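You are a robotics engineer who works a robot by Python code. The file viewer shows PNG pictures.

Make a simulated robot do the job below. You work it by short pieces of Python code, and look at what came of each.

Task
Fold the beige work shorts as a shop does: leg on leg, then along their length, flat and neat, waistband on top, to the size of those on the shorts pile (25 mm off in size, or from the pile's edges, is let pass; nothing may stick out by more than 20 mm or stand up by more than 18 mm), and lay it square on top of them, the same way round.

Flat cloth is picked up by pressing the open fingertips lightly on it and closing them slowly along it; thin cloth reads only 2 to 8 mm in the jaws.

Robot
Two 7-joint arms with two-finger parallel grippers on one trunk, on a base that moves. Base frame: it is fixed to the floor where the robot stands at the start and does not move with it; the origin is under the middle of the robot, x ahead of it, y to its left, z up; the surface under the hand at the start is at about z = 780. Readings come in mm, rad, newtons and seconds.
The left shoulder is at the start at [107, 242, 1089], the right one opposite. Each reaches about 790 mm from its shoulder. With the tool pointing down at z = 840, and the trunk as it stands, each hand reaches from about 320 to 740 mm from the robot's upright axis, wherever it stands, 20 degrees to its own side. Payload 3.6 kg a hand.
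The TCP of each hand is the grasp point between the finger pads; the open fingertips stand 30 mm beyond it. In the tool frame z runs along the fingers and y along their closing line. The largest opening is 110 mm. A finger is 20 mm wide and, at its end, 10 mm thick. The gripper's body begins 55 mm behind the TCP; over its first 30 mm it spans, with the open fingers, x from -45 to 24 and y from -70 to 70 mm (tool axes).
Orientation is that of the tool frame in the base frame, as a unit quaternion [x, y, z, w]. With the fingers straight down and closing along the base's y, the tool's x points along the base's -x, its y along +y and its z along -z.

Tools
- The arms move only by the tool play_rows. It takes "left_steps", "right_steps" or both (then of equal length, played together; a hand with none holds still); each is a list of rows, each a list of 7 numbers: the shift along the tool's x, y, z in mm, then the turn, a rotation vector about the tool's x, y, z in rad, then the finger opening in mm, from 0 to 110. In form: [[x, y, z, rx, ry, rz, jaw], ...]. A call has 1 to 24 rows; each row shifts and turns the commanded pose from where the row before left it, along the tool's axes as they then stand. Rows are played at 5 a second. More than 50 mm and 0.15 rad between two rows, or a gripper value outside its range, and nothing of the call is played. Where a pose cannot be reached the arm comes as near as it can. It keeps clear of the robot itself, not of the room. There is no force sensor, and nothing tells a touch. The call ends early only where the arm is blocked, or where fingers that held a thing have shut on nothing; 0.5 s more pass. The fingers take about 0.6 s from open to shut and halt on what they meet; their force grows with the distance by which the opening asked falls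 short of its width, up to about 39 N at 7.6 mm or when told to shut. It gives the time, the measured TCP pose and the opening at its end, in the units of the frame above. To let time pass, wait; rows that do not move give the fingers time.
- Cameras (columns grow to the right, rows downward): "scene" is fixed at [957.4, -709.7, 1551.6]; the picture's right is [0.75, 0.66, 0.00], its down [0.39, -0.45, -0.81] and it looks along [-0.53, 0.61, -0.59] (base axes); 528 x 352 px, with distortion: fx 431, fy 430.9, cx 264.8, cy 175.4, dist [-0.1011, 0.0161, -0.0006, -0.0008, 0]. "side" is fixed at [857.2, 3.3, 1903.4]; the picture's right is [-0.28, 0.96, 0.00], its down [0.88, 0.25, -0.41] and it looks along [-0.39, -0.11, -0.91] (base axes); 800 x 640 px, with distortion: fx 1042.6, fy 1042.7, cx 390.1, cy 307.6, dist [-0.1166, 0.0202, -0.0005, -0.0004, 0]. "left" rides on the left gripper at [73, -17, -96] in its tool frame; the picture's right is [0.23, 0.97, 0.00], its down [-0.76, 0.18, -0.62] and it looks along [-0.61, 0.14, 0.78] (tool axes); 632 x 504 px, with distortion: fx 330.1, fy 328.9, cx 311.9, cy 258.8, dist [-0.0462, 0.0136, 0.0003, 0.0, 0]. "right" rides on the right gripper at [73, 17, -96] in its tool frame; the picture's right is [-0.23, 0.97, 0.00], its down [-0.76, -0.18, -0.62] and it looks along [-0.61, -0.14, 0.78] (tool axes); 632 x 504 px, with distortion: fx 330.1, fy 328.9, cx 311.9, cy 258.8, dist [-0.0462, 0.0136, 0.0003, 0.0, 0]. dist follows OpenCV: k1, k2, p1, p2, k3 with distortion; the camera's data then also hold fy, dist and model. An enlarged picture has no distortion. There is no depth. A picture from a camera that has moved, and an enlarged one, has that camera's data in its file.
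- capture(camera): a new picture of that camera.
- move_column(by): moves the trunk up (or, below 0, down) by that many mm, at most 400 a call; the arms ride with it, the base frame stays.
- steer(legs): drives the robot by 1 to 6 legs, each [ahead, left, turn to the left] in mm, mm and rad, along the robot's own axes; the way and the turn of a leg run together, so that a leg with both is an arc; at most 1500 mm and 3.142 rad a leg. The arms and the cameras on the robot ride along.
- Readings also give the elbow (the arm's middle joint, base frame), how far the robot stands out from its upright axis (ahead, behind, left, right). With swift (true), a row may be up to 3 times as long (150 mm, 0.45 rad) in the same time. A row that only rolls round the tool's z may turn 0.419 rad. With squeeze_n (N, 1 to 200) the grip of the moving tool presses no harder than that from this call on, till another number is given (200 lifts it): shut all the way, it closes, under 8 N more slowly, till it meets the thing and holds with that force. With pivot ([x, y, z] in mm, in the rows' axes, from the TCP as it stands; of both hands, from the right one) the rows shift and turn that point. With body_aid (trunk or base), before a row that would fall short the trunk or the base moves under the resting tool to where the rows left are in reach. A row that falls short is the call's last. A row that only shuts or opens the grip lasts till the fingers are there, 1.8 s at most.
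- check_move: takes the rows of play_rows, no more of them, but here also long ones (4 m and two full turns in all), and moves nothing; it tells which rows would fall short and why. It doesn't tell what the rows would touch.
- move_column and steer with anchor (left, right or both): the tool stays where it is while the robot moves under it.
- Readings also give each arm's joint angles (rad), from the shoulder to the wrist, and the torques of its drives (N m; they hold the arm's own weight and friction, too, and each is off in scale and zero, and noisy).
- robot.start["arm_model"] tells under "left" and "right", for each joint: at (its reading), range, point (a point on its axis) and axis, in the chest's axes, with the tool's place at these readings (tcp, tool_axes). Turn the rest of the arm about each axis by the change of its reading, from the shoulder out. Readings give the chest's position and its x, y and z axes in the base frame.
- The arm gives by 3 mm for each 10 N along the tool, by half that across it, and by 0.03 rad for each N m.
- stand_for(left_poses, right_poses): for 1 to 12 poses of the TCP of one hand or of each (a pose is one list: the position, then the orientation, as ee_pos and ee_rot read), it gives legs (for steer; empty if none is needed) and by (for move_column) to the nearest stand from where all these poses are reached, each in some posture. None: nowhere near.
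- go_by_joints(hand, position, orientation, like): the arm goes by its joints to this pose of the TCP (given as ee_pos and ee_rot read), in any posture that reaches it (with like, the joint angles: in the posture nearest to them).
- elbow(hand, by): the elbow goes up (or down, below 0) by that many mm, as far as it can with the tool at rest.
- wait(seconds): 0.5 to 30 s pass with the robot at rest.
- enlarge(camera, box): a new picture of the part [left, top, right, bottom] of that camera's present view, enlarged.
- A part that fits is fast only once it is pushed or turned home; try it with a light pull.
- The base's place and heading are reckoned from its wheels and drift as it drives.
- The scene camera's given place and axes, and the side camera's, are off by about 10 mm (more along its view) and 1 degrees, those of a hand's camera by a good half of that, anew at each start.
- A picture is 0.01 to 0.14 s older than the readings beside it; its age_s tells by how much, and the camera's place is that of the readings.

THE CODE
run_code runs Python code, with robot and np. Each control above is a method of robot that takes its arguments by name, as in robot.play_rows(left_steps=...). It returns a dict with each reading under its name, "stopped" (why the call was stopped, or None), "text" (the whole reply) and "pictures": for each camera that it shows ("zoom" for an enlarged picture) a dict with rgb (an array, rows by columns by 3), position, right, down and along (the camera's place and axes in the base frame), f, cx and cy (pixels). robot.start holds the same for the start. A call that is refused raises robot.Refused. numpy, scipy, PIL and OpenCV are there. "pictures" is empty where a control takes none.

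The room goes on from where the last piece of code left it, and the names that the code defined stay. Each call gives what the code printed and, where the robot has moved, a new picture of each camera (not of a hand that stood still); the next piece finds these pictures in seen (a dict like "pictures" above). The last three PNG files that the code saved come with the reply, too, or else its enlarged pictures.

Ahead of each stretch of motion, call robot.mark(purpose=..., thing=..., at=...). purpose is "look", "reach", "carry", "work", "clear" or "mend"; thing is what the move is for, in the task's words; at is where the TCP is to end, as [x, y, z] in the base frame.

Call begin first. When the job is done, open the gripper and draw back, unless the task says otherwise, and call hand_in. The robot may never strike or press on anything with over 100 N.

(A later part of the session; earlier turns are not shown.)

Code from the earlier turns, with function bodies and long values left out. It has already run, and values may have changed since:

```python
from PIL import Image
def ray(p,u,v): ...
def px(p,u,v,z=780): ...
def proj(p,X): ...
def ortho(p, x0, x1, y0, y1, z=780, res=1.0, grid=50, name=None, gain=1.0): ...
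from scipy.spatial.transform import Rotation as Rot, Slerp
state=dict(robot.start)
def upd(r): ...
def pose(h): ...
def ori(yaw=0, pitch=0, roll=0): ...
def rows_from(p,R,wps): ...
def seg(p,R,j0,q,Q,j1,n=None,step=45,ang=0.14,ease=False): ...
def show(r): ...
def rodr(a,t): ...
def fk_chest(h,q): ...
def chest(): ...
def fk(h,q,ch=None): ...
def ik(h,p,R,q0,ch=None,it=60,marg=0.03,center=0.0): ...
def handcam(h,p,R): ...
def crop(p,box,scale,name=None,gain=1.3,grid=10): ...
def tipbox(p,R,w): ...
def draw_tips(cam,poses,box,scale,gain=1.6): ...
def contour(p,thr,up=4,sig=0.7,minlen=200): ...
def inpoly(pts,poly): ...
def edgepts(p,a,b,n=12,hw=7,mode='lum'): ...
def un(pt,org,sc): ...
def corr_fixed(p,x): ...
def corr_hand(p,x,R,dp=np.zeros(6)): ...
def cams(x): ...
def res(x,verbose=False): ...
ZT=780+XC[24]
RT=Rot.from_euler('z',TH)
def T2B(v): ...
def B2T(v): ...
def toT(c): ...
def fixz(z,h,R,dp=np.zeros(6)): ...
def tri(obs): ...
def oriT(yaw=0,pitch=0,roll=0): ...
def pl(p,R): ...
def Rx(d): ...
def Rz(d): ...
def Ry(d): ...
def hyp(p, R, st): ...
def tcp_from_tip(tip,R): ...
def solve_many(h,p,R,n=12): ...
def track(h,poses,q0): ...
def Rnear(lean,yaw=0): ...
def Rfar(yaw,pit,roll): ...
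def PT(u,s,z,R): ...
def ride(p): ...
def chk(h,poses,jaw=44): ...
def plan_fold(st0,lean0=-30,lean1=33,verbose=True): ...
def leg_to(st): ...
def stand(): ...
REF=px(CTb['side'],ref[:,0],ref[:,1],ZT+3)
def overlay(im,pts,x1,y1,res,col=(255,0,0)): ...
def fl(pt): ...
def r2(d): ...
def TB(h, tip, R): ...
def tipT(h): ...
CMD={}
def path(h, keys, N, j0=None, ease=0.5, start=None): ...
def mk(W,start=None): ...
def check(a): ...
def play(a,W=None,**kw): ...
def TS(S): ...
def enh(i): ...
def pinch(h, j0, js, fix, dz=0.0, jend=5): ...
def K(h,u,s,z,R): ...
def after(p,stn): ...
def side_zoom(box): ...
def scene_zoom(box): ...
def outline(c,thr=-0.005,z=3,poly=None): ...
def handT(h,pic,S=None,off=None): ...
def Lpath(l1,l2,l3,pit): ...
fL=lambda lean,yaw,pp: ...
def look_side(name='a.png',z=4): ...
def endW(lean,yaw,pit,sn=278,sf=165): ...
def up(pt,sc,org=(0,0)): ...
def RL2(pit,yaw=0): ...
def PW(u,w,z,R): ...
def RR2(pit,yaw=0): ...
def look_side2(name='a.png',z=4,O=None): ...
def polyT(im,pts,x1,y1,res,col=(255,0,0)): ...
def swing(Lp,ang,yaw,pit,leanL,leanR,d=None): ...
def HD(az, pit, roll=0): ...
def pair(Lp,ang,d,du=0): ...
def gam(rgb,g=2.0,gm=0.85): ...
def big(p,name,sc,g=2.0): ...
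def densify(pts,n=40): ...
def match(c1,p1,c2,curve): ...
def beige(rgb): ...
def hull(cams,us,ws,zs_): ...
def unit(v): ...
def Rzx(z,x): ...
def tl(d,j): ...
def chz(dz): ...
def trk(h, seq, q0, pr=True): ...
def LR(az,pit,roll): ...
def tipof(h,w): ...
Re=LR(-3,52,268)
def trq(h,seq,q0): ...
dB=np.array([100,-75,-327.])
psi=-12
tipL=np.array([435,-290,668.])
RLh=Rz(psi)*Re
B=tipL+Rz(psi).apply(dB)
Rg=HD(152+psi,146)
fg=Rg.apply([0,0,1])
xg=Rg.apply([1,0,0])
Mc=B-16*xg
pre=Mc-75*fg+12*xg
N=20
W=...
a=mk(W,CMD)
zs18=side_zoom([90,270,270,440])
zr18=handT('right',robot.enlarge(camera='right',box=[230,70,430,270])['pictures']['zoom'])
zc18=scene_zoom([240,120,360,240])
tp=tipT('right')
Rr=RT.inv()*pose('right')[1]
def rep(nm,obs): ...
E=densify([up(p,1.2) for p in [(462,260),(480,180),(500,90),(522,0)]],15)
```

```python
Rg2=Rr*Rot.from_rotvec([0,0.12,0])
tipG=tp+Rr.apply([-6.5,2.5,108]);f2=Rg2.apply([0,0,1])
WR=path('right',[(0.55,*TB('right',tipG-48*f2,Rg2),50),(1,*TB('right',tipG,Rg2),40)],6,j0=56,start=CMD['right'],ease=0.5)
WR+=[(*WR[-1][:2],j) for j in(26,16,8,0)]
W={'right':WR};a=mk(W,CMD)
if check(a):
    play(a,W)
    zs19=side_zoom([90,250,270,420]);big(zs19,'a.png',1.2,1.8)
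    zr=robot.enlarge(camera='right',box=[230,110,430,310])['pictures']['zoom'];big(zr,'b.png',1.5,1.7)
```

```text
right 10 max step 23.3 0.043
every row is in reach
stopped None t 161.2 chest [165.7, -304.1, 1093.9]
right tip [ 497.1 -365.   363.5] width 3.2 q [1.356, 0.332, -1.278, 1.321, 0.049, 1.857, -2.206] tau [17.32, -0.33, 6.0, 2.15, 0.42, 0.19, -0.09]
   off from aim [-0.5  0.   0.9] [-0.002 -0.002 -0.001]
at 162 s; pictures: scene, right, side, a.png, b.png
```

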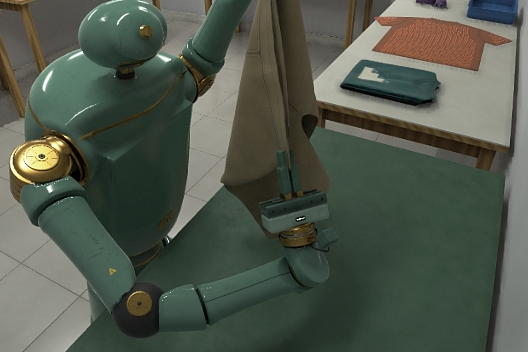

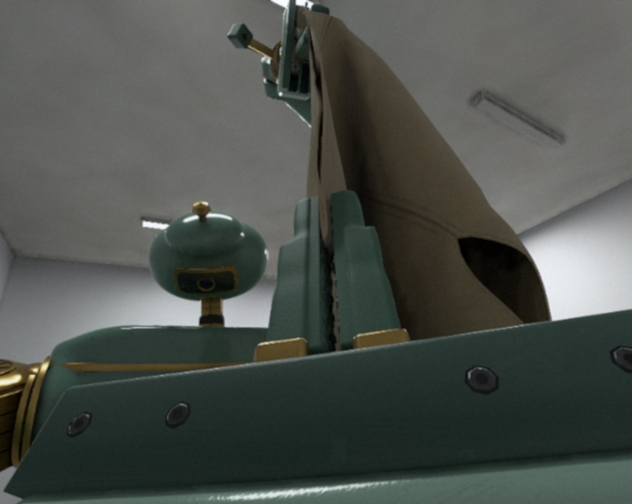

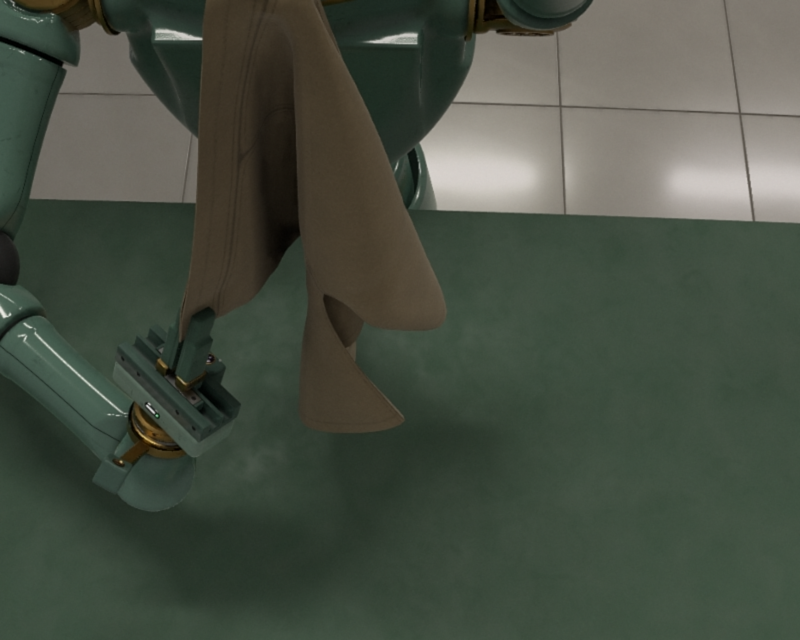

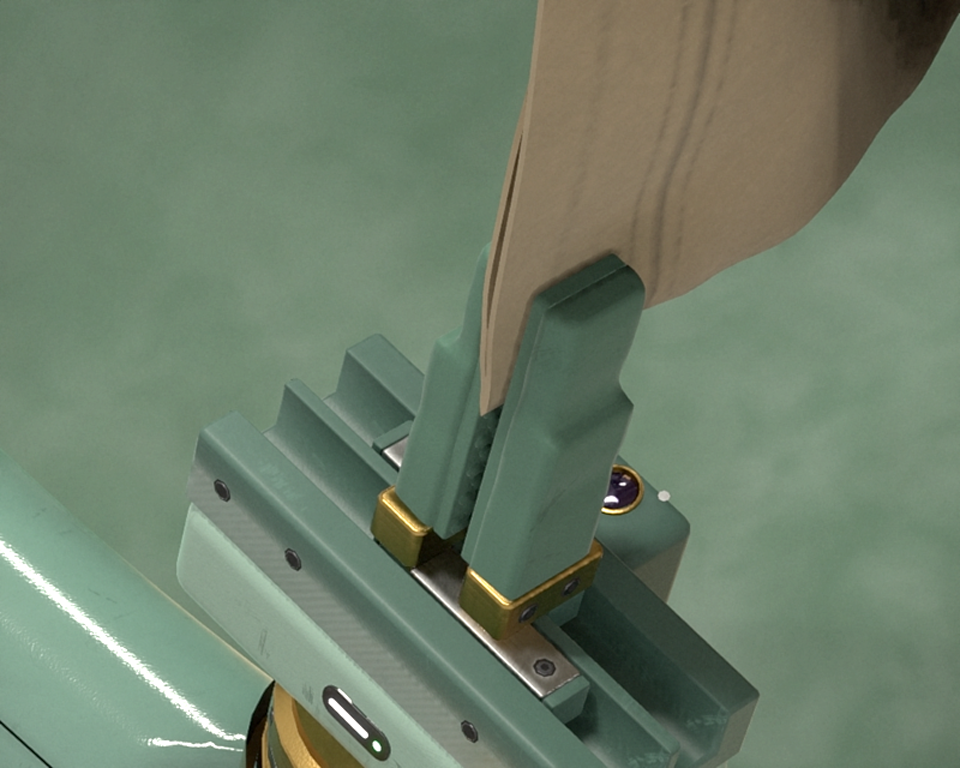

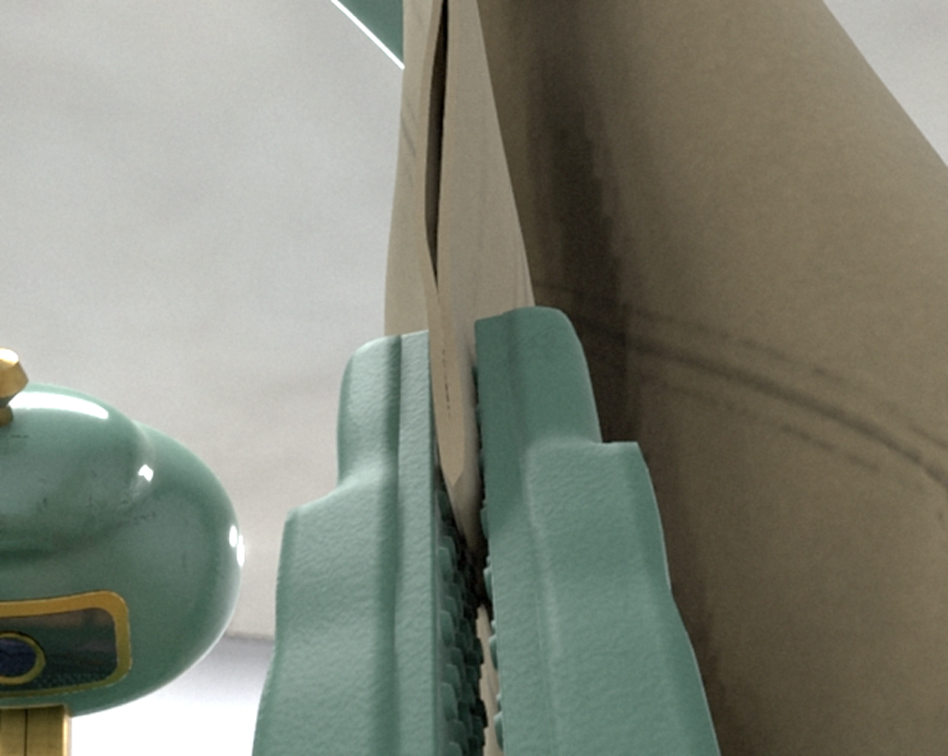

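```python
WC2=-340.
tL0=tipof('left',CMD['left']);tR0=tipof('right',CMD['right']);RL0=RT.inv()*CMD['left'][1];RR0=RT.inv()*CMD['right'][1]
tL1=np.array([440,WC2+161,545.]);tR1=np.array([440,WC2-161,545.]);RL1=HD(-72,74);RR1=HD(72,74)
sl=lambda A,B,t: Slerp([0,1],Rot.concatenate([A,B]))(t)
kL=[(0.5,[440,-238,640],sl(RL0,RL1,0.5)),(1,tL1,RL1)]
kR=[(0.5,[470,-478,450],HD(102,118)),(1,tR1,RR1)]
N=22
WL=path('left',[(t,*TB('left',p,R),0) for t,p,R in kL],N,j0=0,start=CMD['left'],ease=0.6)
WR=path('right',[(t,*TB('right',p,R),0) for t,p,R in kR],N,j0=0,start=CMD['right'],ease=0.6)
print([round(np.linalg.norm(tipof('right',r)-tipof('left',l))) for l,r in zip(WL,WR)])
W={'left':WL,'right':WR};a=mk(W,CMD)
if check(a):
    robot.mark(purpose='mend',thing='beige work shorts (spread them by the waistband)',at=list(WR[-1][0]))
    play(a,W)
```

```text
[318, 316, 313, 310, 308, 307, 307, 307, 307, 308, 308, 307, 306, 305, 305, 305, 307, 309, 312, 316, 319, 322]
left 22 max step 13.9 0.084
right 22 max step 18.6 0.108
every row is in reach
stopped None t 166.9 chest [165.2, -304.3, 1094.3]
left tip [ 440.3 -180.7  546. ] width 3.2 q [1.85, 0.785, -0.408, 1.812, 2.513, -1.672, -2.569] tau [15.92, -0.43, 2.24, -0.33, 0.01, 0.79, 0.02]
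   off from aim [ 0.2 -1.7  1.1] [0.003 0.004 0.003]
right tip [ 440.  -500.6  545.7] width 3.2 q [2.581, 1.157, -1.478, 1.775, -0.871, 1.211, -0.716] tau [9.35, -6.33, 5.54, -3.8, 0.38, -0.8, -0.12]
   off from aim [0.1 0.4 0.6] [ 0.003 -0.004  0.003]
at 167 s; pictures: scene, right, left, side
```

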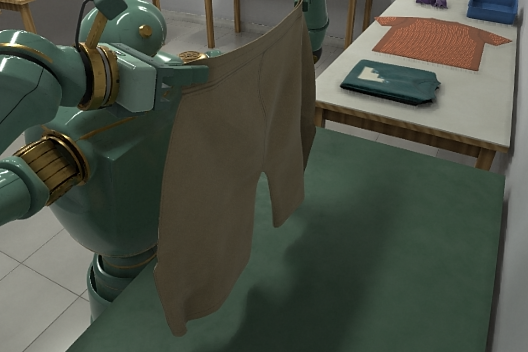

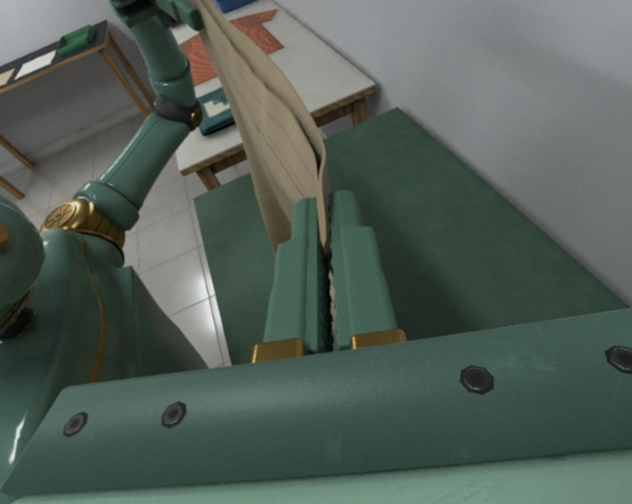

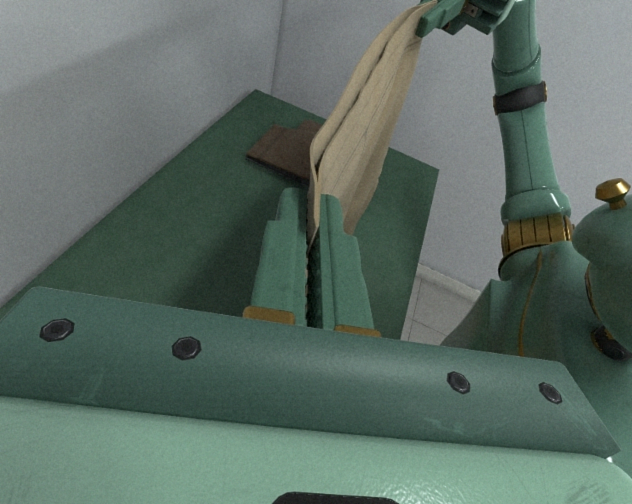

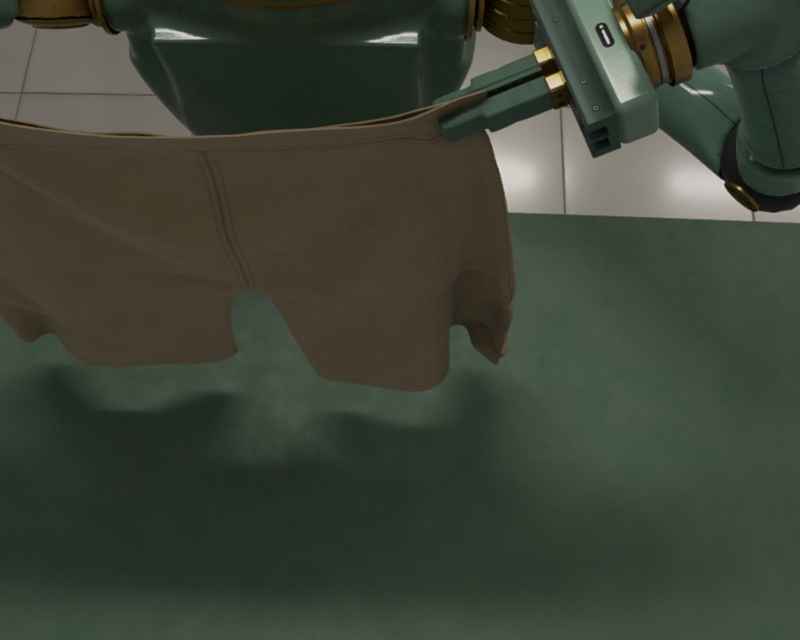

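```python
def MIR(R):
    S=np.diag([1,-1,1]);return Rot.from_matrix(S@R.as_matrix()@S)
RlayL=Rfar(0,38,-40);RlayR=MIR(RlayL);print((MIR(HD(-72,74))*HD(72,74).inv()).magnitude())
UW=762.
def lay_keys(h,ks):
    sg=1 if h=='left' else -1
    return [(t,*TB(h,[u,WC2+sg*s,z],R if h=='left' else MIR(R)),0) for t,u,s,z,R in ks]
Rh=HD(-72,74)
k1=[(0.5,345,162,530,HD(-76,75)),(1,275,163,492,HD(-80,76))]
k2=[(0.16,305,163,445,HD(-78,74)),(0.45,480,163,292,sl(Rh,RlayL,0.3)),(0.75,655,163,122,sl(Rh,RlayL,0.72)),(0.9,728,163,48,sl(Rh,RlayL,0.93)),(1,UW,163,19,RlayL)]
W1={h:path(h,lay_keys(h,k1),9,j0=0,start=CMD[h],ease=0.9) for h in('left','right')}
W2={h:path(h,lay_keys(h,k2),22,j0=0,start=W1[h][-1][:2],ease=0.4) for h in('left','right')}
print([tipof('left',w)[[0,2]].round().tolist() for w in W2['left']])
Wc={h:W1[h][1::2]+[W1[h][-1]]+W2[h][1::2] for h in W1};check(mk(Wc,CMD))
mk(W2,{h:W1[h][-1][:2] for h in W1})
print(state['stands out'])
zc20=scene_zoom([120,130,380,350]);big(zc20,'a.png',2.0,1.7)
zs20=side_zoom([0,200,560,480]);big(zs20,'b.png',1.3,1.8)
```

```text
1.8410966031475736e-16
[[278.0, 485.0], [283.0, 476.0], [289.0, 465.0], [299.0, 452.0], [315.0, 435.0], [338.0, 414.0], [367.0, 388.0], [401.0, 359.0], [438.0, 328.0], [476.0, 295.0], [512.0, 263.0], [547.0, 231.0], [579.0, 200.0], [609.0, 169.0], [637.0, 140.0], [664.0, 112.0], [689.0, 87.0], [710.0, 65.0], [728.0, 48.0], [742.0, 36.0], [753.0, 26.0], [762.0, 19.0]]
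left 16 max step 95.7 0.22
right 16 max step 95.7 0.22
every row is in reach
left 22 max step 48.5 0.112
right 22 max step 48.5 0.112
[480.0, 310.0, 530.0, 580.0]
at 171 s; pictures: scene, side, a.png, b.png
```

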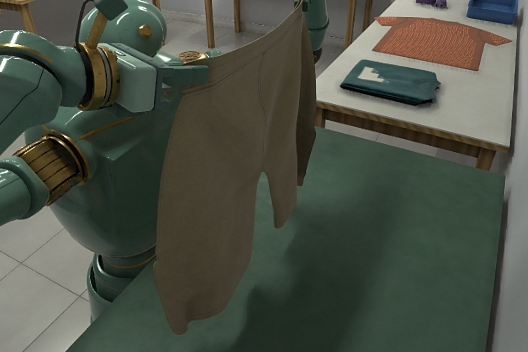

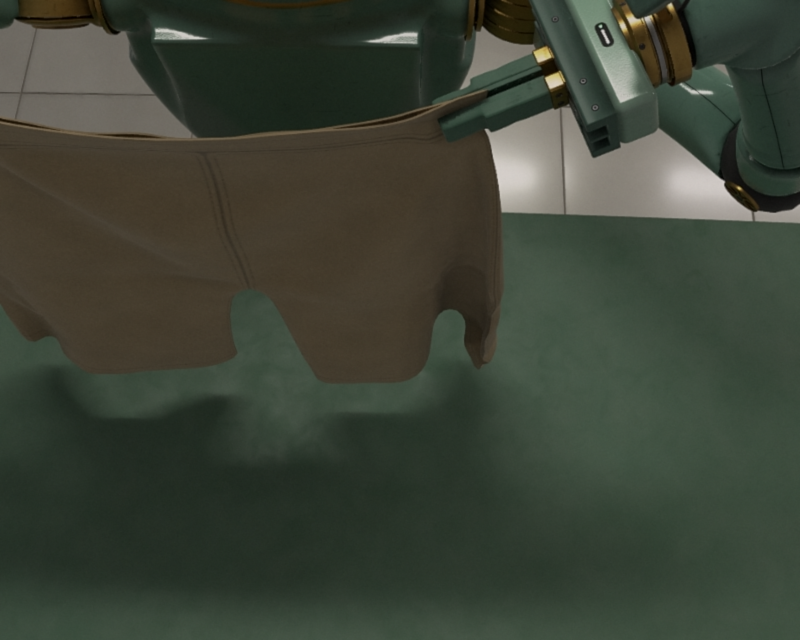

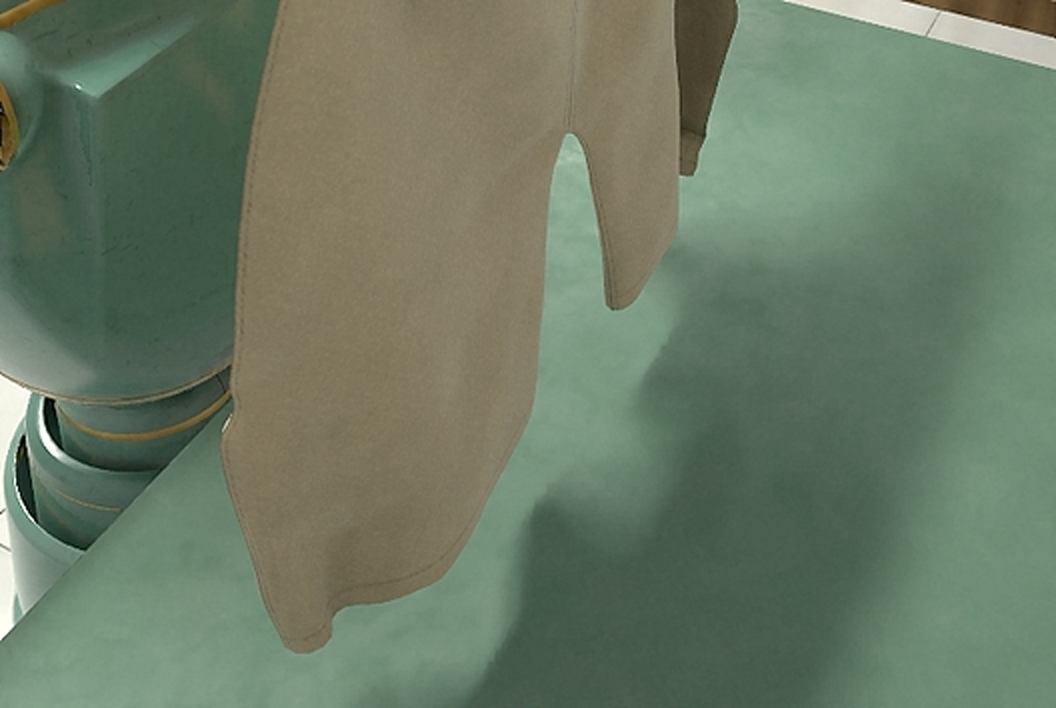

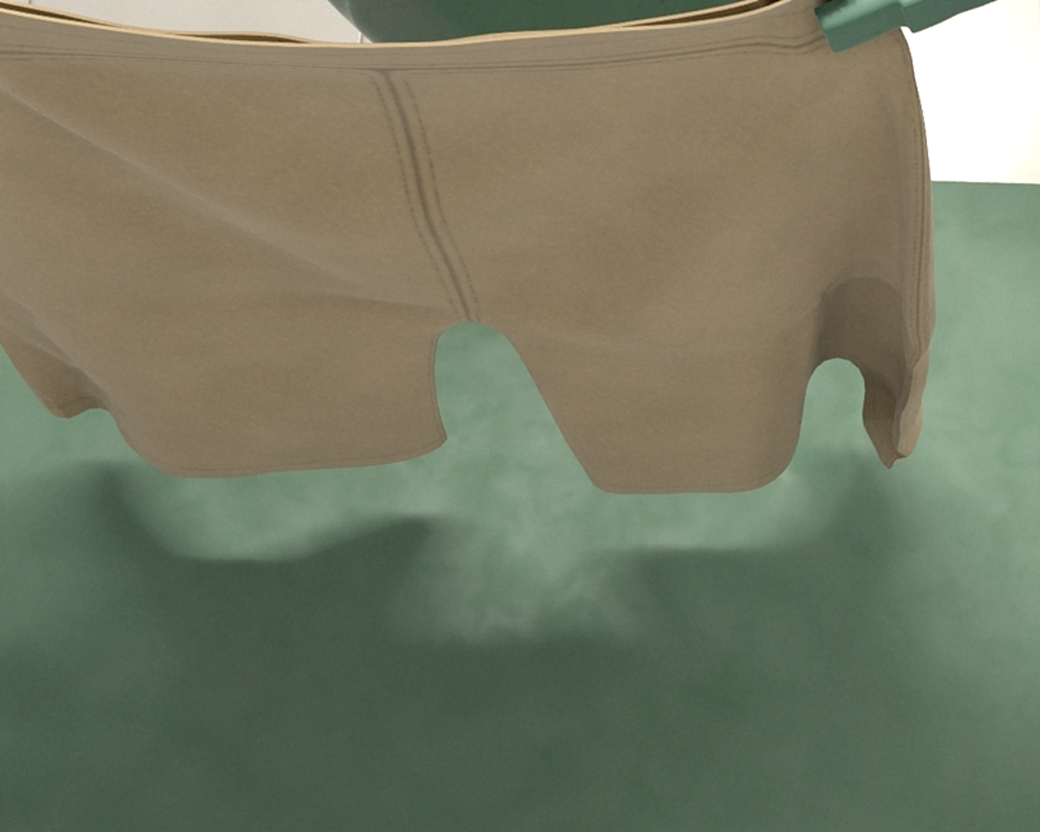

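```python
def lay_keys(h,ks):
    sg=1 if h=='left' else -1
    return [(t,*TB(h,[u,WC2+dw+sg*s,z],R if h=='left' else MIR(R)),0) for t,u,dw,s,z,R in ks]
k1=[(0.5,350,35,162,530,HD(-76,75)),(1,280,62,163,497,HD(-80,76))]
k2=[(0.16,308,42,163,447,HD(-78,74)),(0.45,480,4,163,296,sl(Rh,RlayL,0.3)),(0.75,655,0,163,124,sl(Rh,RlayL,0.72)),(0.9,728,0,163,49,sl(Rh,RlayL,0.93)),(1,UW,0,163,19,RlayL)]
W1={h:path(h,lay_keys(h,k1),10,j0=0,start=CMD[h],ease=0.9) for h in('left','right')}
W2={h:path(h,lay_keys(h,k2),24,j0=0,start=W1[h][-1][:2],ease=0.3) for h in('left','right')}
Wc={h:W1[h][1::2]+W2[h][1::2] for h in W1}
if check(mk(Wc,CMD)):
    robot.mark(purpose='mend',thing='beige work shorts (lay them out flat again)',at=list(W2['left'][-1][0]))
    play(mk(W1,CMD),W1)
    a=mk(W2,CMD);play(a,W2)
    zs21=side_zoom([0,200,620,640]);Image.fromarray(ortho(zs21,230,730,-690,10,z=ZT+4,res=0.6,gain=1.7,grid=25)).save('a.png')
```

```text
left 17 max step 83.7 0.191
right 17 max step 83.4 0.191
left hand would fall short: row 4, 5, 6 (row 4: joint 5 at its end (1 is at the shoulder); short by 8.0 mm and 0.0 rad; another posture of the arm reaches the last pose; with body_aid the robot looks for a place from which the rows are in reach)
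at 171 s; pictures: scene, side
```

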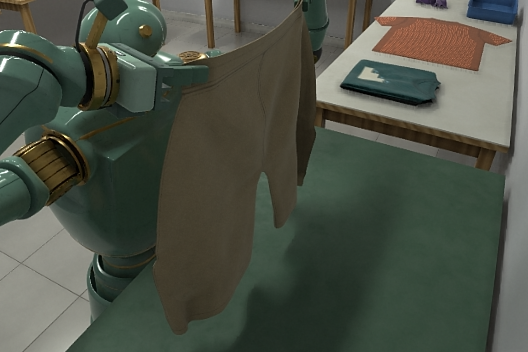

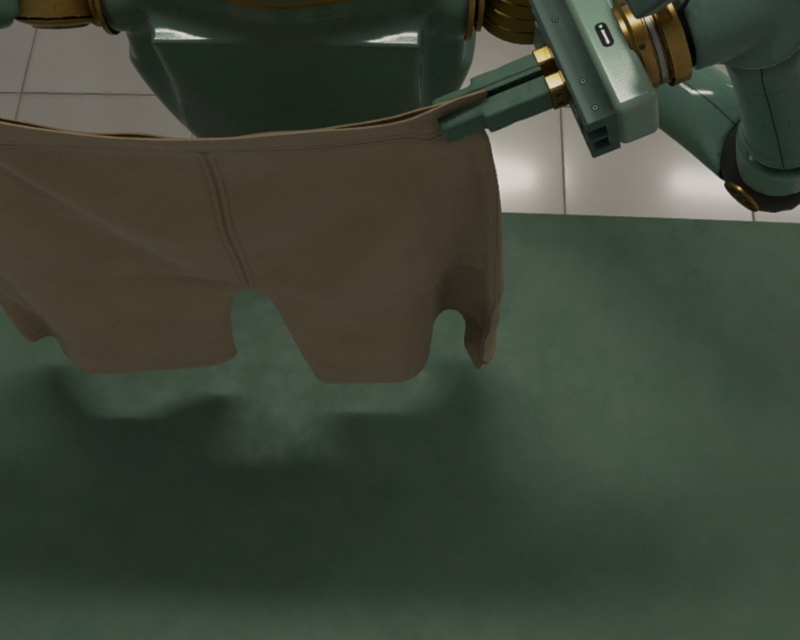

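```python
k1=[(0.5,350,32,162,530,HD(-73,78)),(1,283,56,163,497,HD(-74,82))]
k2=[(0.16,310,38,163,447,HD(-74,78)),(0.45,480,4,163,296,sl(Rh,RlayL,0.3)),(0.75,655,0,163,124,sl(Rh,RlayL,0.72)),(0.9,728,0,163,49,sl(Rh,RlayL,0.93)),(1,UW,0,163,19,RlayL)]
W1={h:path(h,lay_keys(h,k1),10,j0=0,start=CMD[h],ease=0.9) for h in('left','right')}
W2={h:path(h,lay_keys(h,k2),24,j0=0,start=W1[h][-1][:2],ease=0.3) for h in('left','right')}
Wc={h:W1[h][1::2]+W2[h][1::2] for h in W1}
a2=mk(W2,{h:W1[h][-1][:2] for h in W1})
if check(mk(Wc,CMD)) and all(np.linalg.norm(np.array(v)[:,:3],axis=1).max()<50 for v in a2.values()):
    robot.mark(purpose='mend',thing='beige work shorts (lay them out flat again)',at=list(W2['left'][-1][0]))
    r=play(mk(W1,CMD),W1)
    if r['stopped'] is None:
        play(a2,W2)
        zs21=side_zoom([0,200,620,640]);Image.fromarray(ortho(zs21,230,730,-690,10,z=ZT+4,res=0.6,gain=1.7,grid=25)).save('a.png')
```

```text
left 24 max step 42.1 0.092
right 24 max step 42.0 0.092
left 17 max step 83.4 0.182
right 17 max step 83.2 0.182
every row is in reach
left 10 max step 27.2 0.021
right 10 max step 26.9 0.021
stopped None t 173.7 chest [165.5, -304.3, 1093.8]
left tip [ 283.8 -122.8  497.2] width 3.1 q [1.295, 1.066, 0.337, 2.281, 2.796, -1.539, -2.452] tau [8.6, 6.82, 1.1, -2.02, -0.27, 0.84, 0.05]
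   off from aim [ 0.9 -1.8  0.3] [ 0.001  0.003 -0.003]
right tip [ 282.4 -446.6  497. ] width 3.2 q [2.627, 1.449, -1.279, 2.428, -0.789, 0.787, -0.185] tau [5.12, -5.4, 3.01, -6.47, -0.11, -1.02, -0.03]
   off from aim [-0.7  0.4 -0.1] [ 0.002 -0.001 -0.004]
stopped None t 179.2 chest [165.4, -304.3, 1094.2]
left tip [ 761.1 -183.3   19. ] width 3.2 q [1.033, 0.178, -0.272, 1.072, 1.176, -1.213, -2.512] tau [23.82, 9.11, 2.99, 4.93, -0.81, 0.43, 0.1]
   off from aim [-0.6 -5.9 -0. ] [-0.002  0.002 -0.018]
right tip [ 761.2 -498.6   19. ] width 3.4 q [1.637, 0.581, -1.792, 1.066, -1.145, 0.389, 0.243] tau [19.02, 8.1, 4.57, -5.43, -0.46, -1.09, 0.04]
   off from aim [-0.7  4.  -0.2] [ 0.008 -0.002  0.014]
at 179 s; pictures: scene, right, left, side, a.png
```

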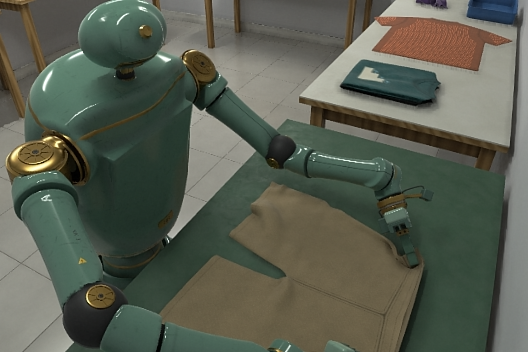

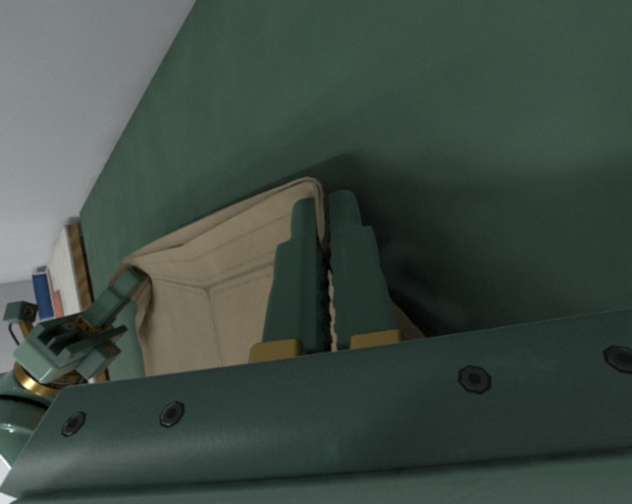

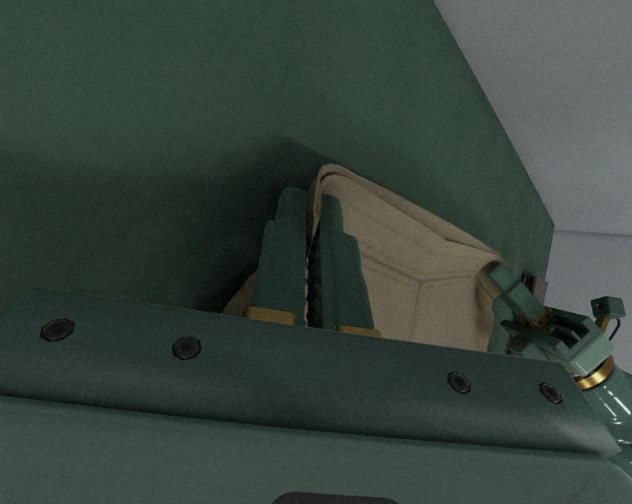

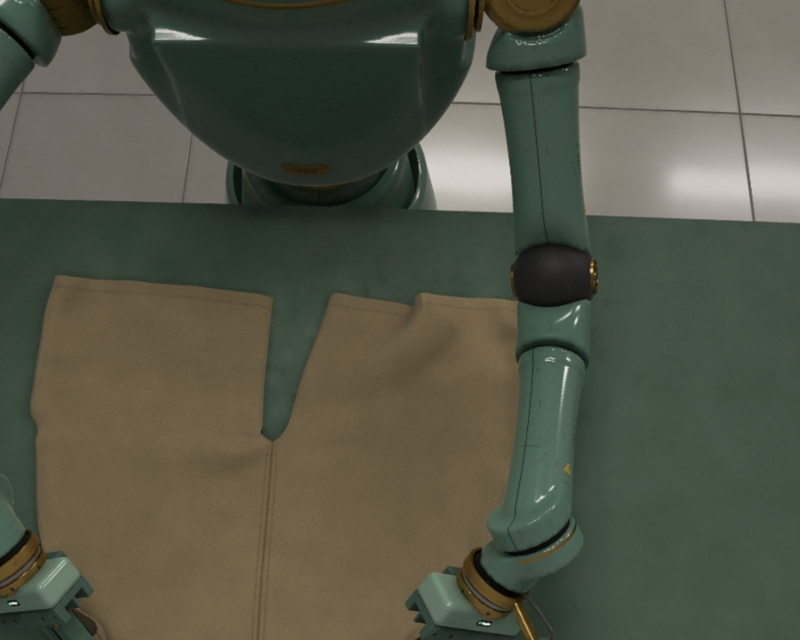

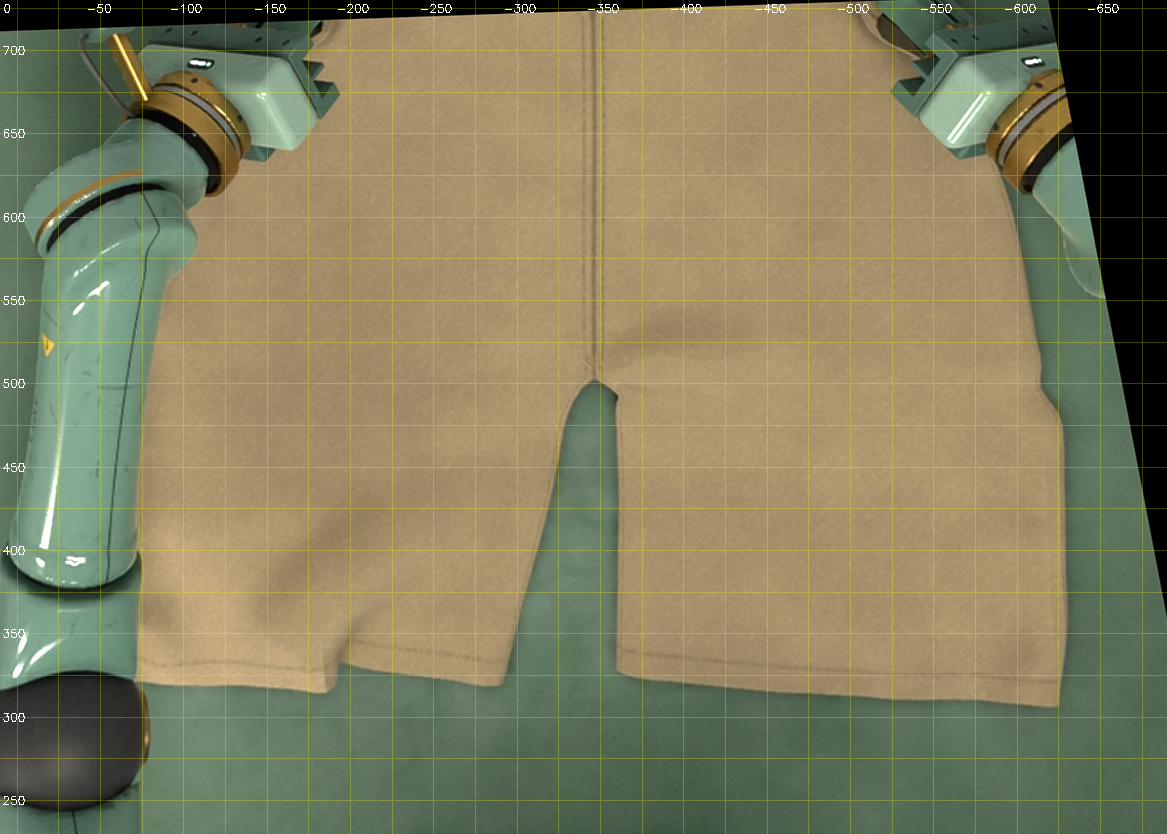

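```python
z=side_zoom([0,260,300,500]);big(z,'a.png',1.3,1.8)
z=scene_zoom([140,165,340,352]);big(z,'b.png',2.0,1.7)
print(REF.shape,REF.min(0),REF.max(0))
im=ortho(zs21,230,730,-690,10,z=ZT+4,res=0.6,gain=1.7,grid=0)
Image.fromarray(overlay(im,REF+[0,-107,0],730,10,0.6)).save('c.png')
```

```text
(5864, 3) [ 314.497 -554.515  785.409] [719.028  76.932 785.409]
at 179 s; pictures: a.png, b.png, c.png
```

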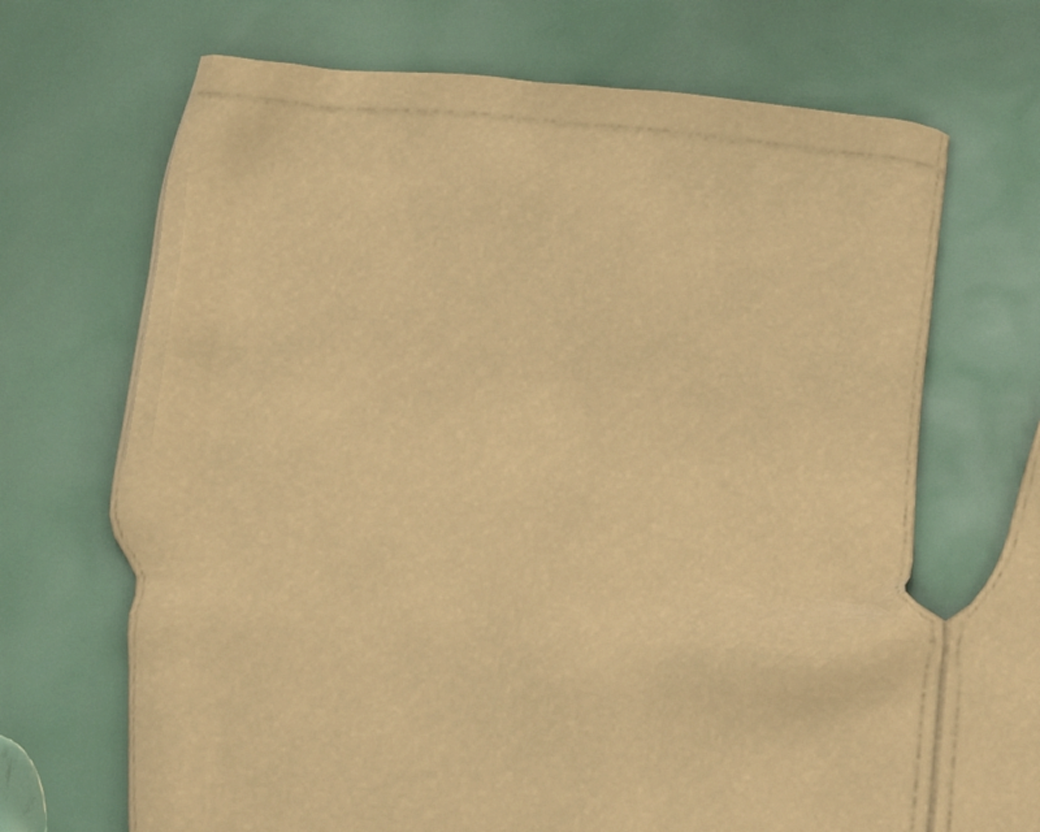

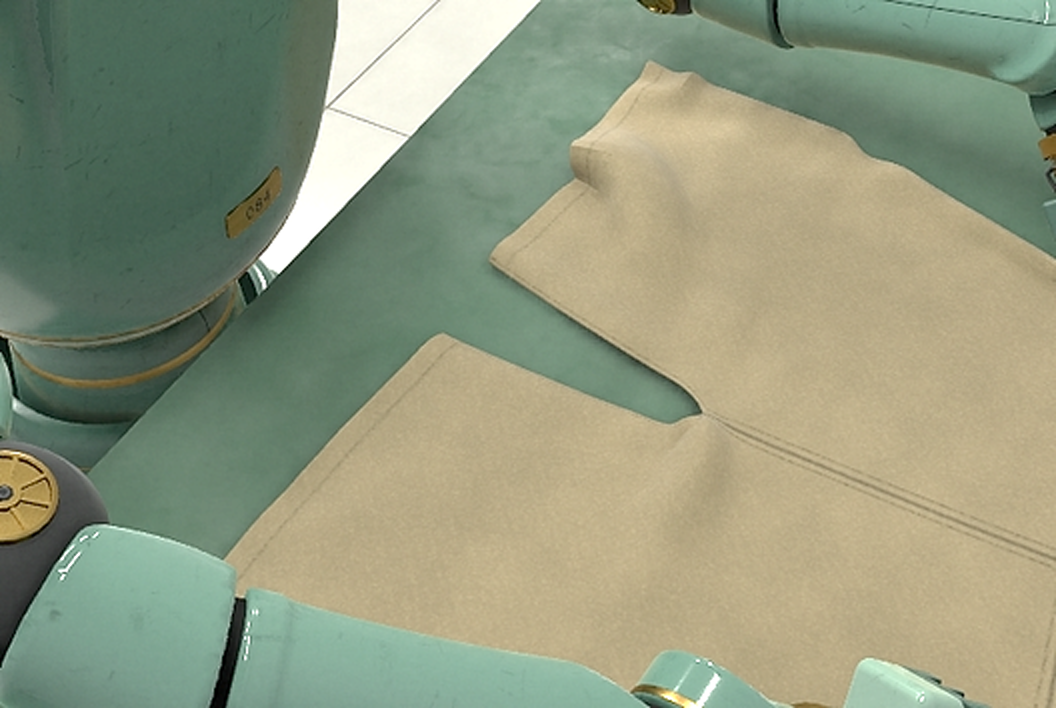

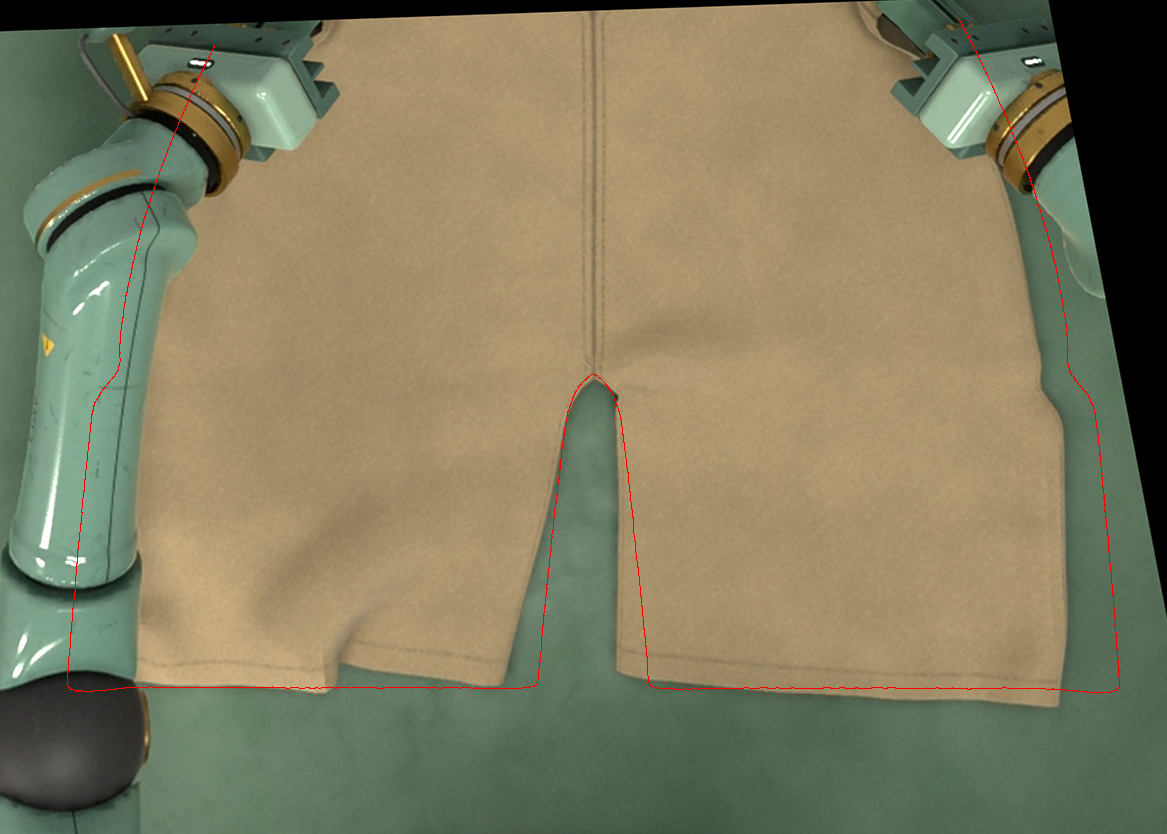

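```python
WC2=-305.
W={h:path(h,lay_keys(h,[(1,UW+2,0,158,19,RlayL)]),5,j0=0,start=CMD[h],ease=0.6) for h in('left','right')}
a=mk(W,CMD)
if check(a):
    robot.mark(purpose='mend',thing='beige work shorts (straighten the legs)',at=list(W['left'][-1][0]))
    play(a,W)
    zs22=side_zoom([0,200,660,640]);im=ortho(zs22,230,730,-670,30,z=ZT+4,res=0.6,gain=1.7,grid=25)
    Image.fromarray(overlay(im,REF+[0,-72,0],730,30,0.6)).save('a.png')
```

```text
left 5 max step 8.0 0.0
right 5 max step 10.6 0.0
every row is in reach
stopped None t 180.9 chest [165.5, -304.4, 1094.1]
left tip [ 763.3 -151.3   18.2] width 3.2 q [1.042, 0.222, -0.246, 1.045, 1.23, -1.23, -2.56] tau [23.25, 6.54, 2.44, 5.66, -0.32, 0.64, 0.02]
   off from aim [-0.5 -4.1 -0.7] [ 0.001  0.005 -0.011]
right tip [ 764.2 -462.2   18.8] width 3.2 q [1.688, 0.497, -1.897, 1.066, -1.194, 0.311, 0.431] tau [19.22, 2.39, 4.51, -2.92, -0.16, -0.76, 0.02]
   off from aim [ 0.1  0.6 -0.3] [ 0.004 -0.005  0.005]
at 181 s; pictures: scene, right, left, side, a.png
```

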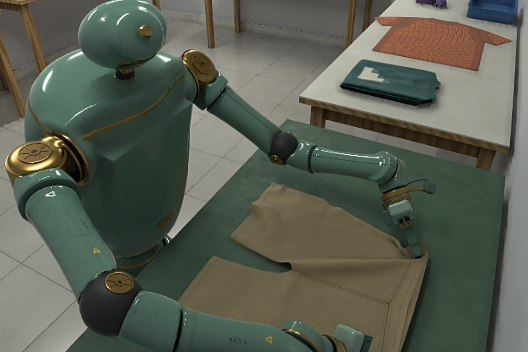

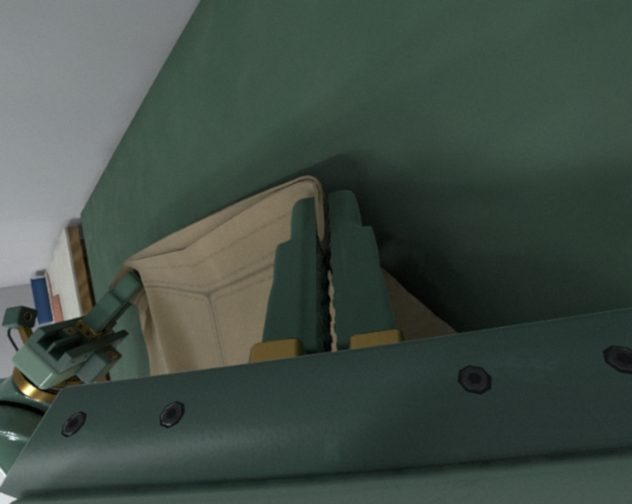

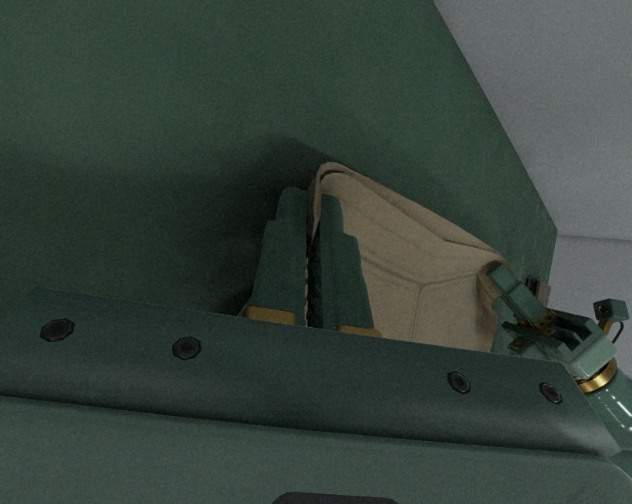

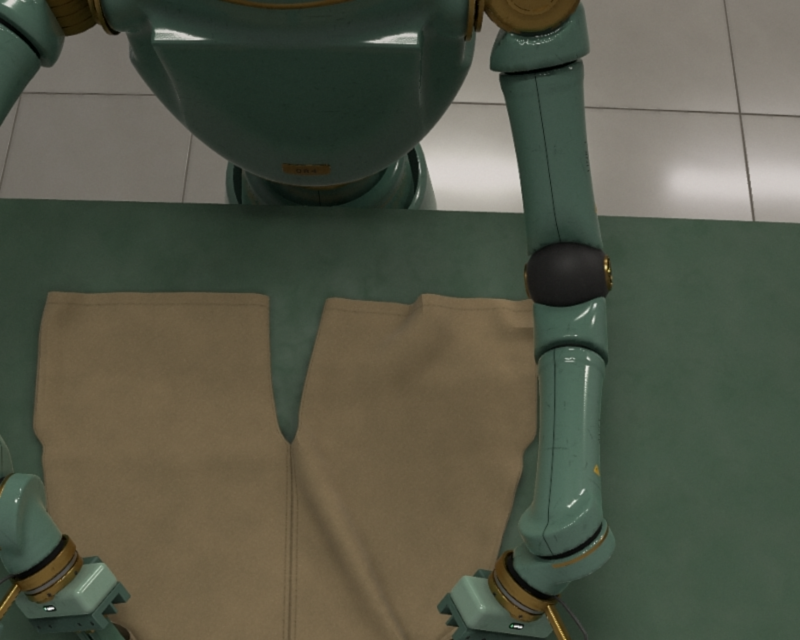

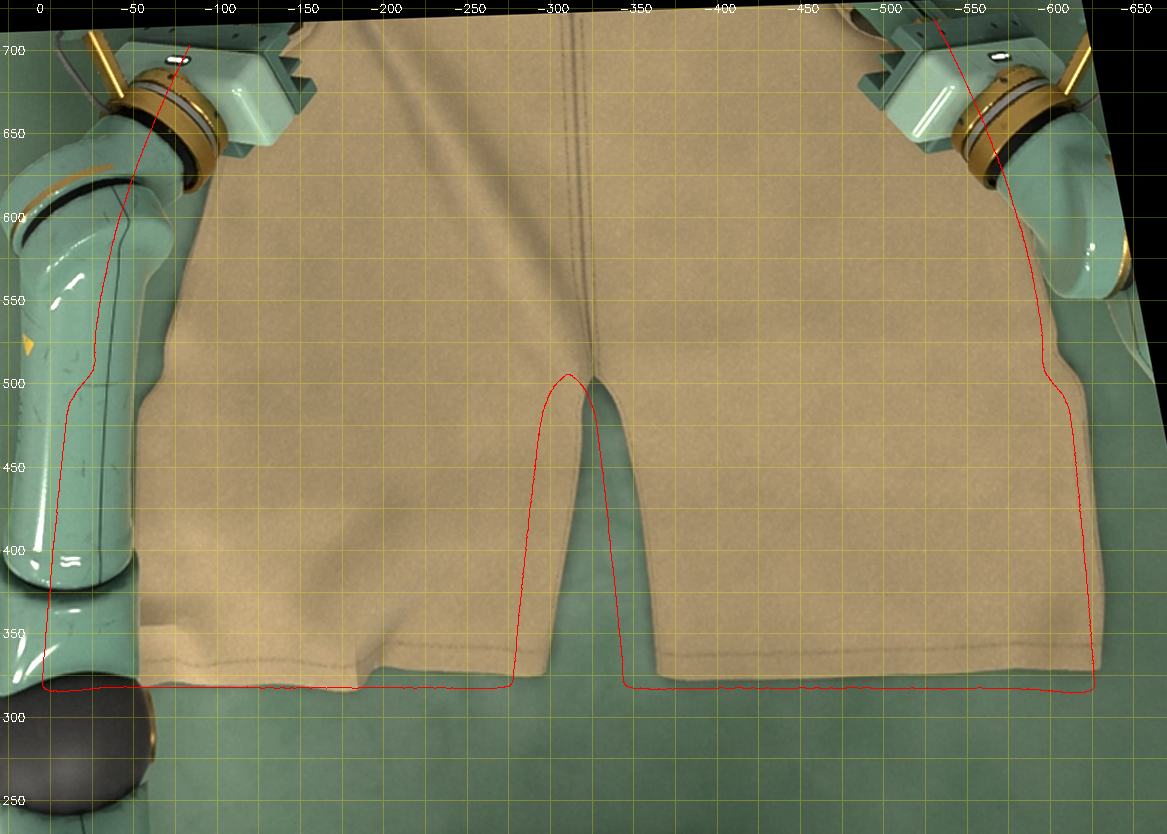

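```python
zc22=scene_zoom([225,160,345,240]);big(zc22,'a.png',2.0,1.7)
st=stand();print(st)
def chk2(L,R,stn,jr=44):
    a={}
    for h,seq,j in(('left',L,0),('right',R,jr)):
        p,Q=pose(h);ws=[]
        for tip,Rt,s_ in seq:
            pb,Rb=TB(h,tip,Rt);a_,b_=hyp(B2T(pb),RT.inv()*Rb,s_ or stn);ws.append((a_,b_,j))
        a[h+'_steps']=rows_from(p,Q,ws)
    return robot.check_move(**a)['text'].split('\nat ')[0]
Atip=[763,-150,19]
for stn in [(0,-170,0),(0,-130,-5),(0,-90,-8),(0,-40,-10),(0,10,-14)]:
    for lean in(0,15):
        L=[(Atip,RlayL,tuple(st)),(Atip,RlayL,None),(Atip,RlayL,None)]
        R=[([560,-480,150],HD(50,35),tuple(st)),([380,-200,110],Rnear(lean+10),None),([358,-55,2],Rnear(lean),None)]
        print(stn,lean,chk2(L,R,stn))
```

```text
[  -2.4 -337.4    0.1]
(0, -170, 0) 0 right hand would fall short: row 3 (row 3: the arm would meet the other arm; short by 25.0 mm and 0.017 rad; another posture of the arm reaches the last pose; with body_aid the robot looks for a place from which the rows are in reach)
(0, -170, 0) 15 every row is in reach
(0, -130, -5) 0 right hand would fall short: row 3 (row 3: the arm would meet the other arm; short by 12.0 mm and 0.017 rad; another posture of the arm reaches the last pose; with body_aid the robot looks for a place from which the rows are in reach)
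(0, -130, -5) 15 every row is in reach
(0, -90, -8) 0 right hand would fall short: row 3 (row 3: the arm would meet the other arm; short by 6.0 mm and 0.0 rad; another posture of the arm reaches the last pose; with body_aid the robot looks for a place from which the rows are in reach)
(0, -90, -8) 15 every row is in reach
(0, -40, -10) 0 every row is in reach
(0, -40, -10) 15 every row is in reach
(0, 10, -14) 0 every row is in reach
(0, 10, -14) 15 every row is in reach
at 181 s; pictures: scene, side, a.png
```

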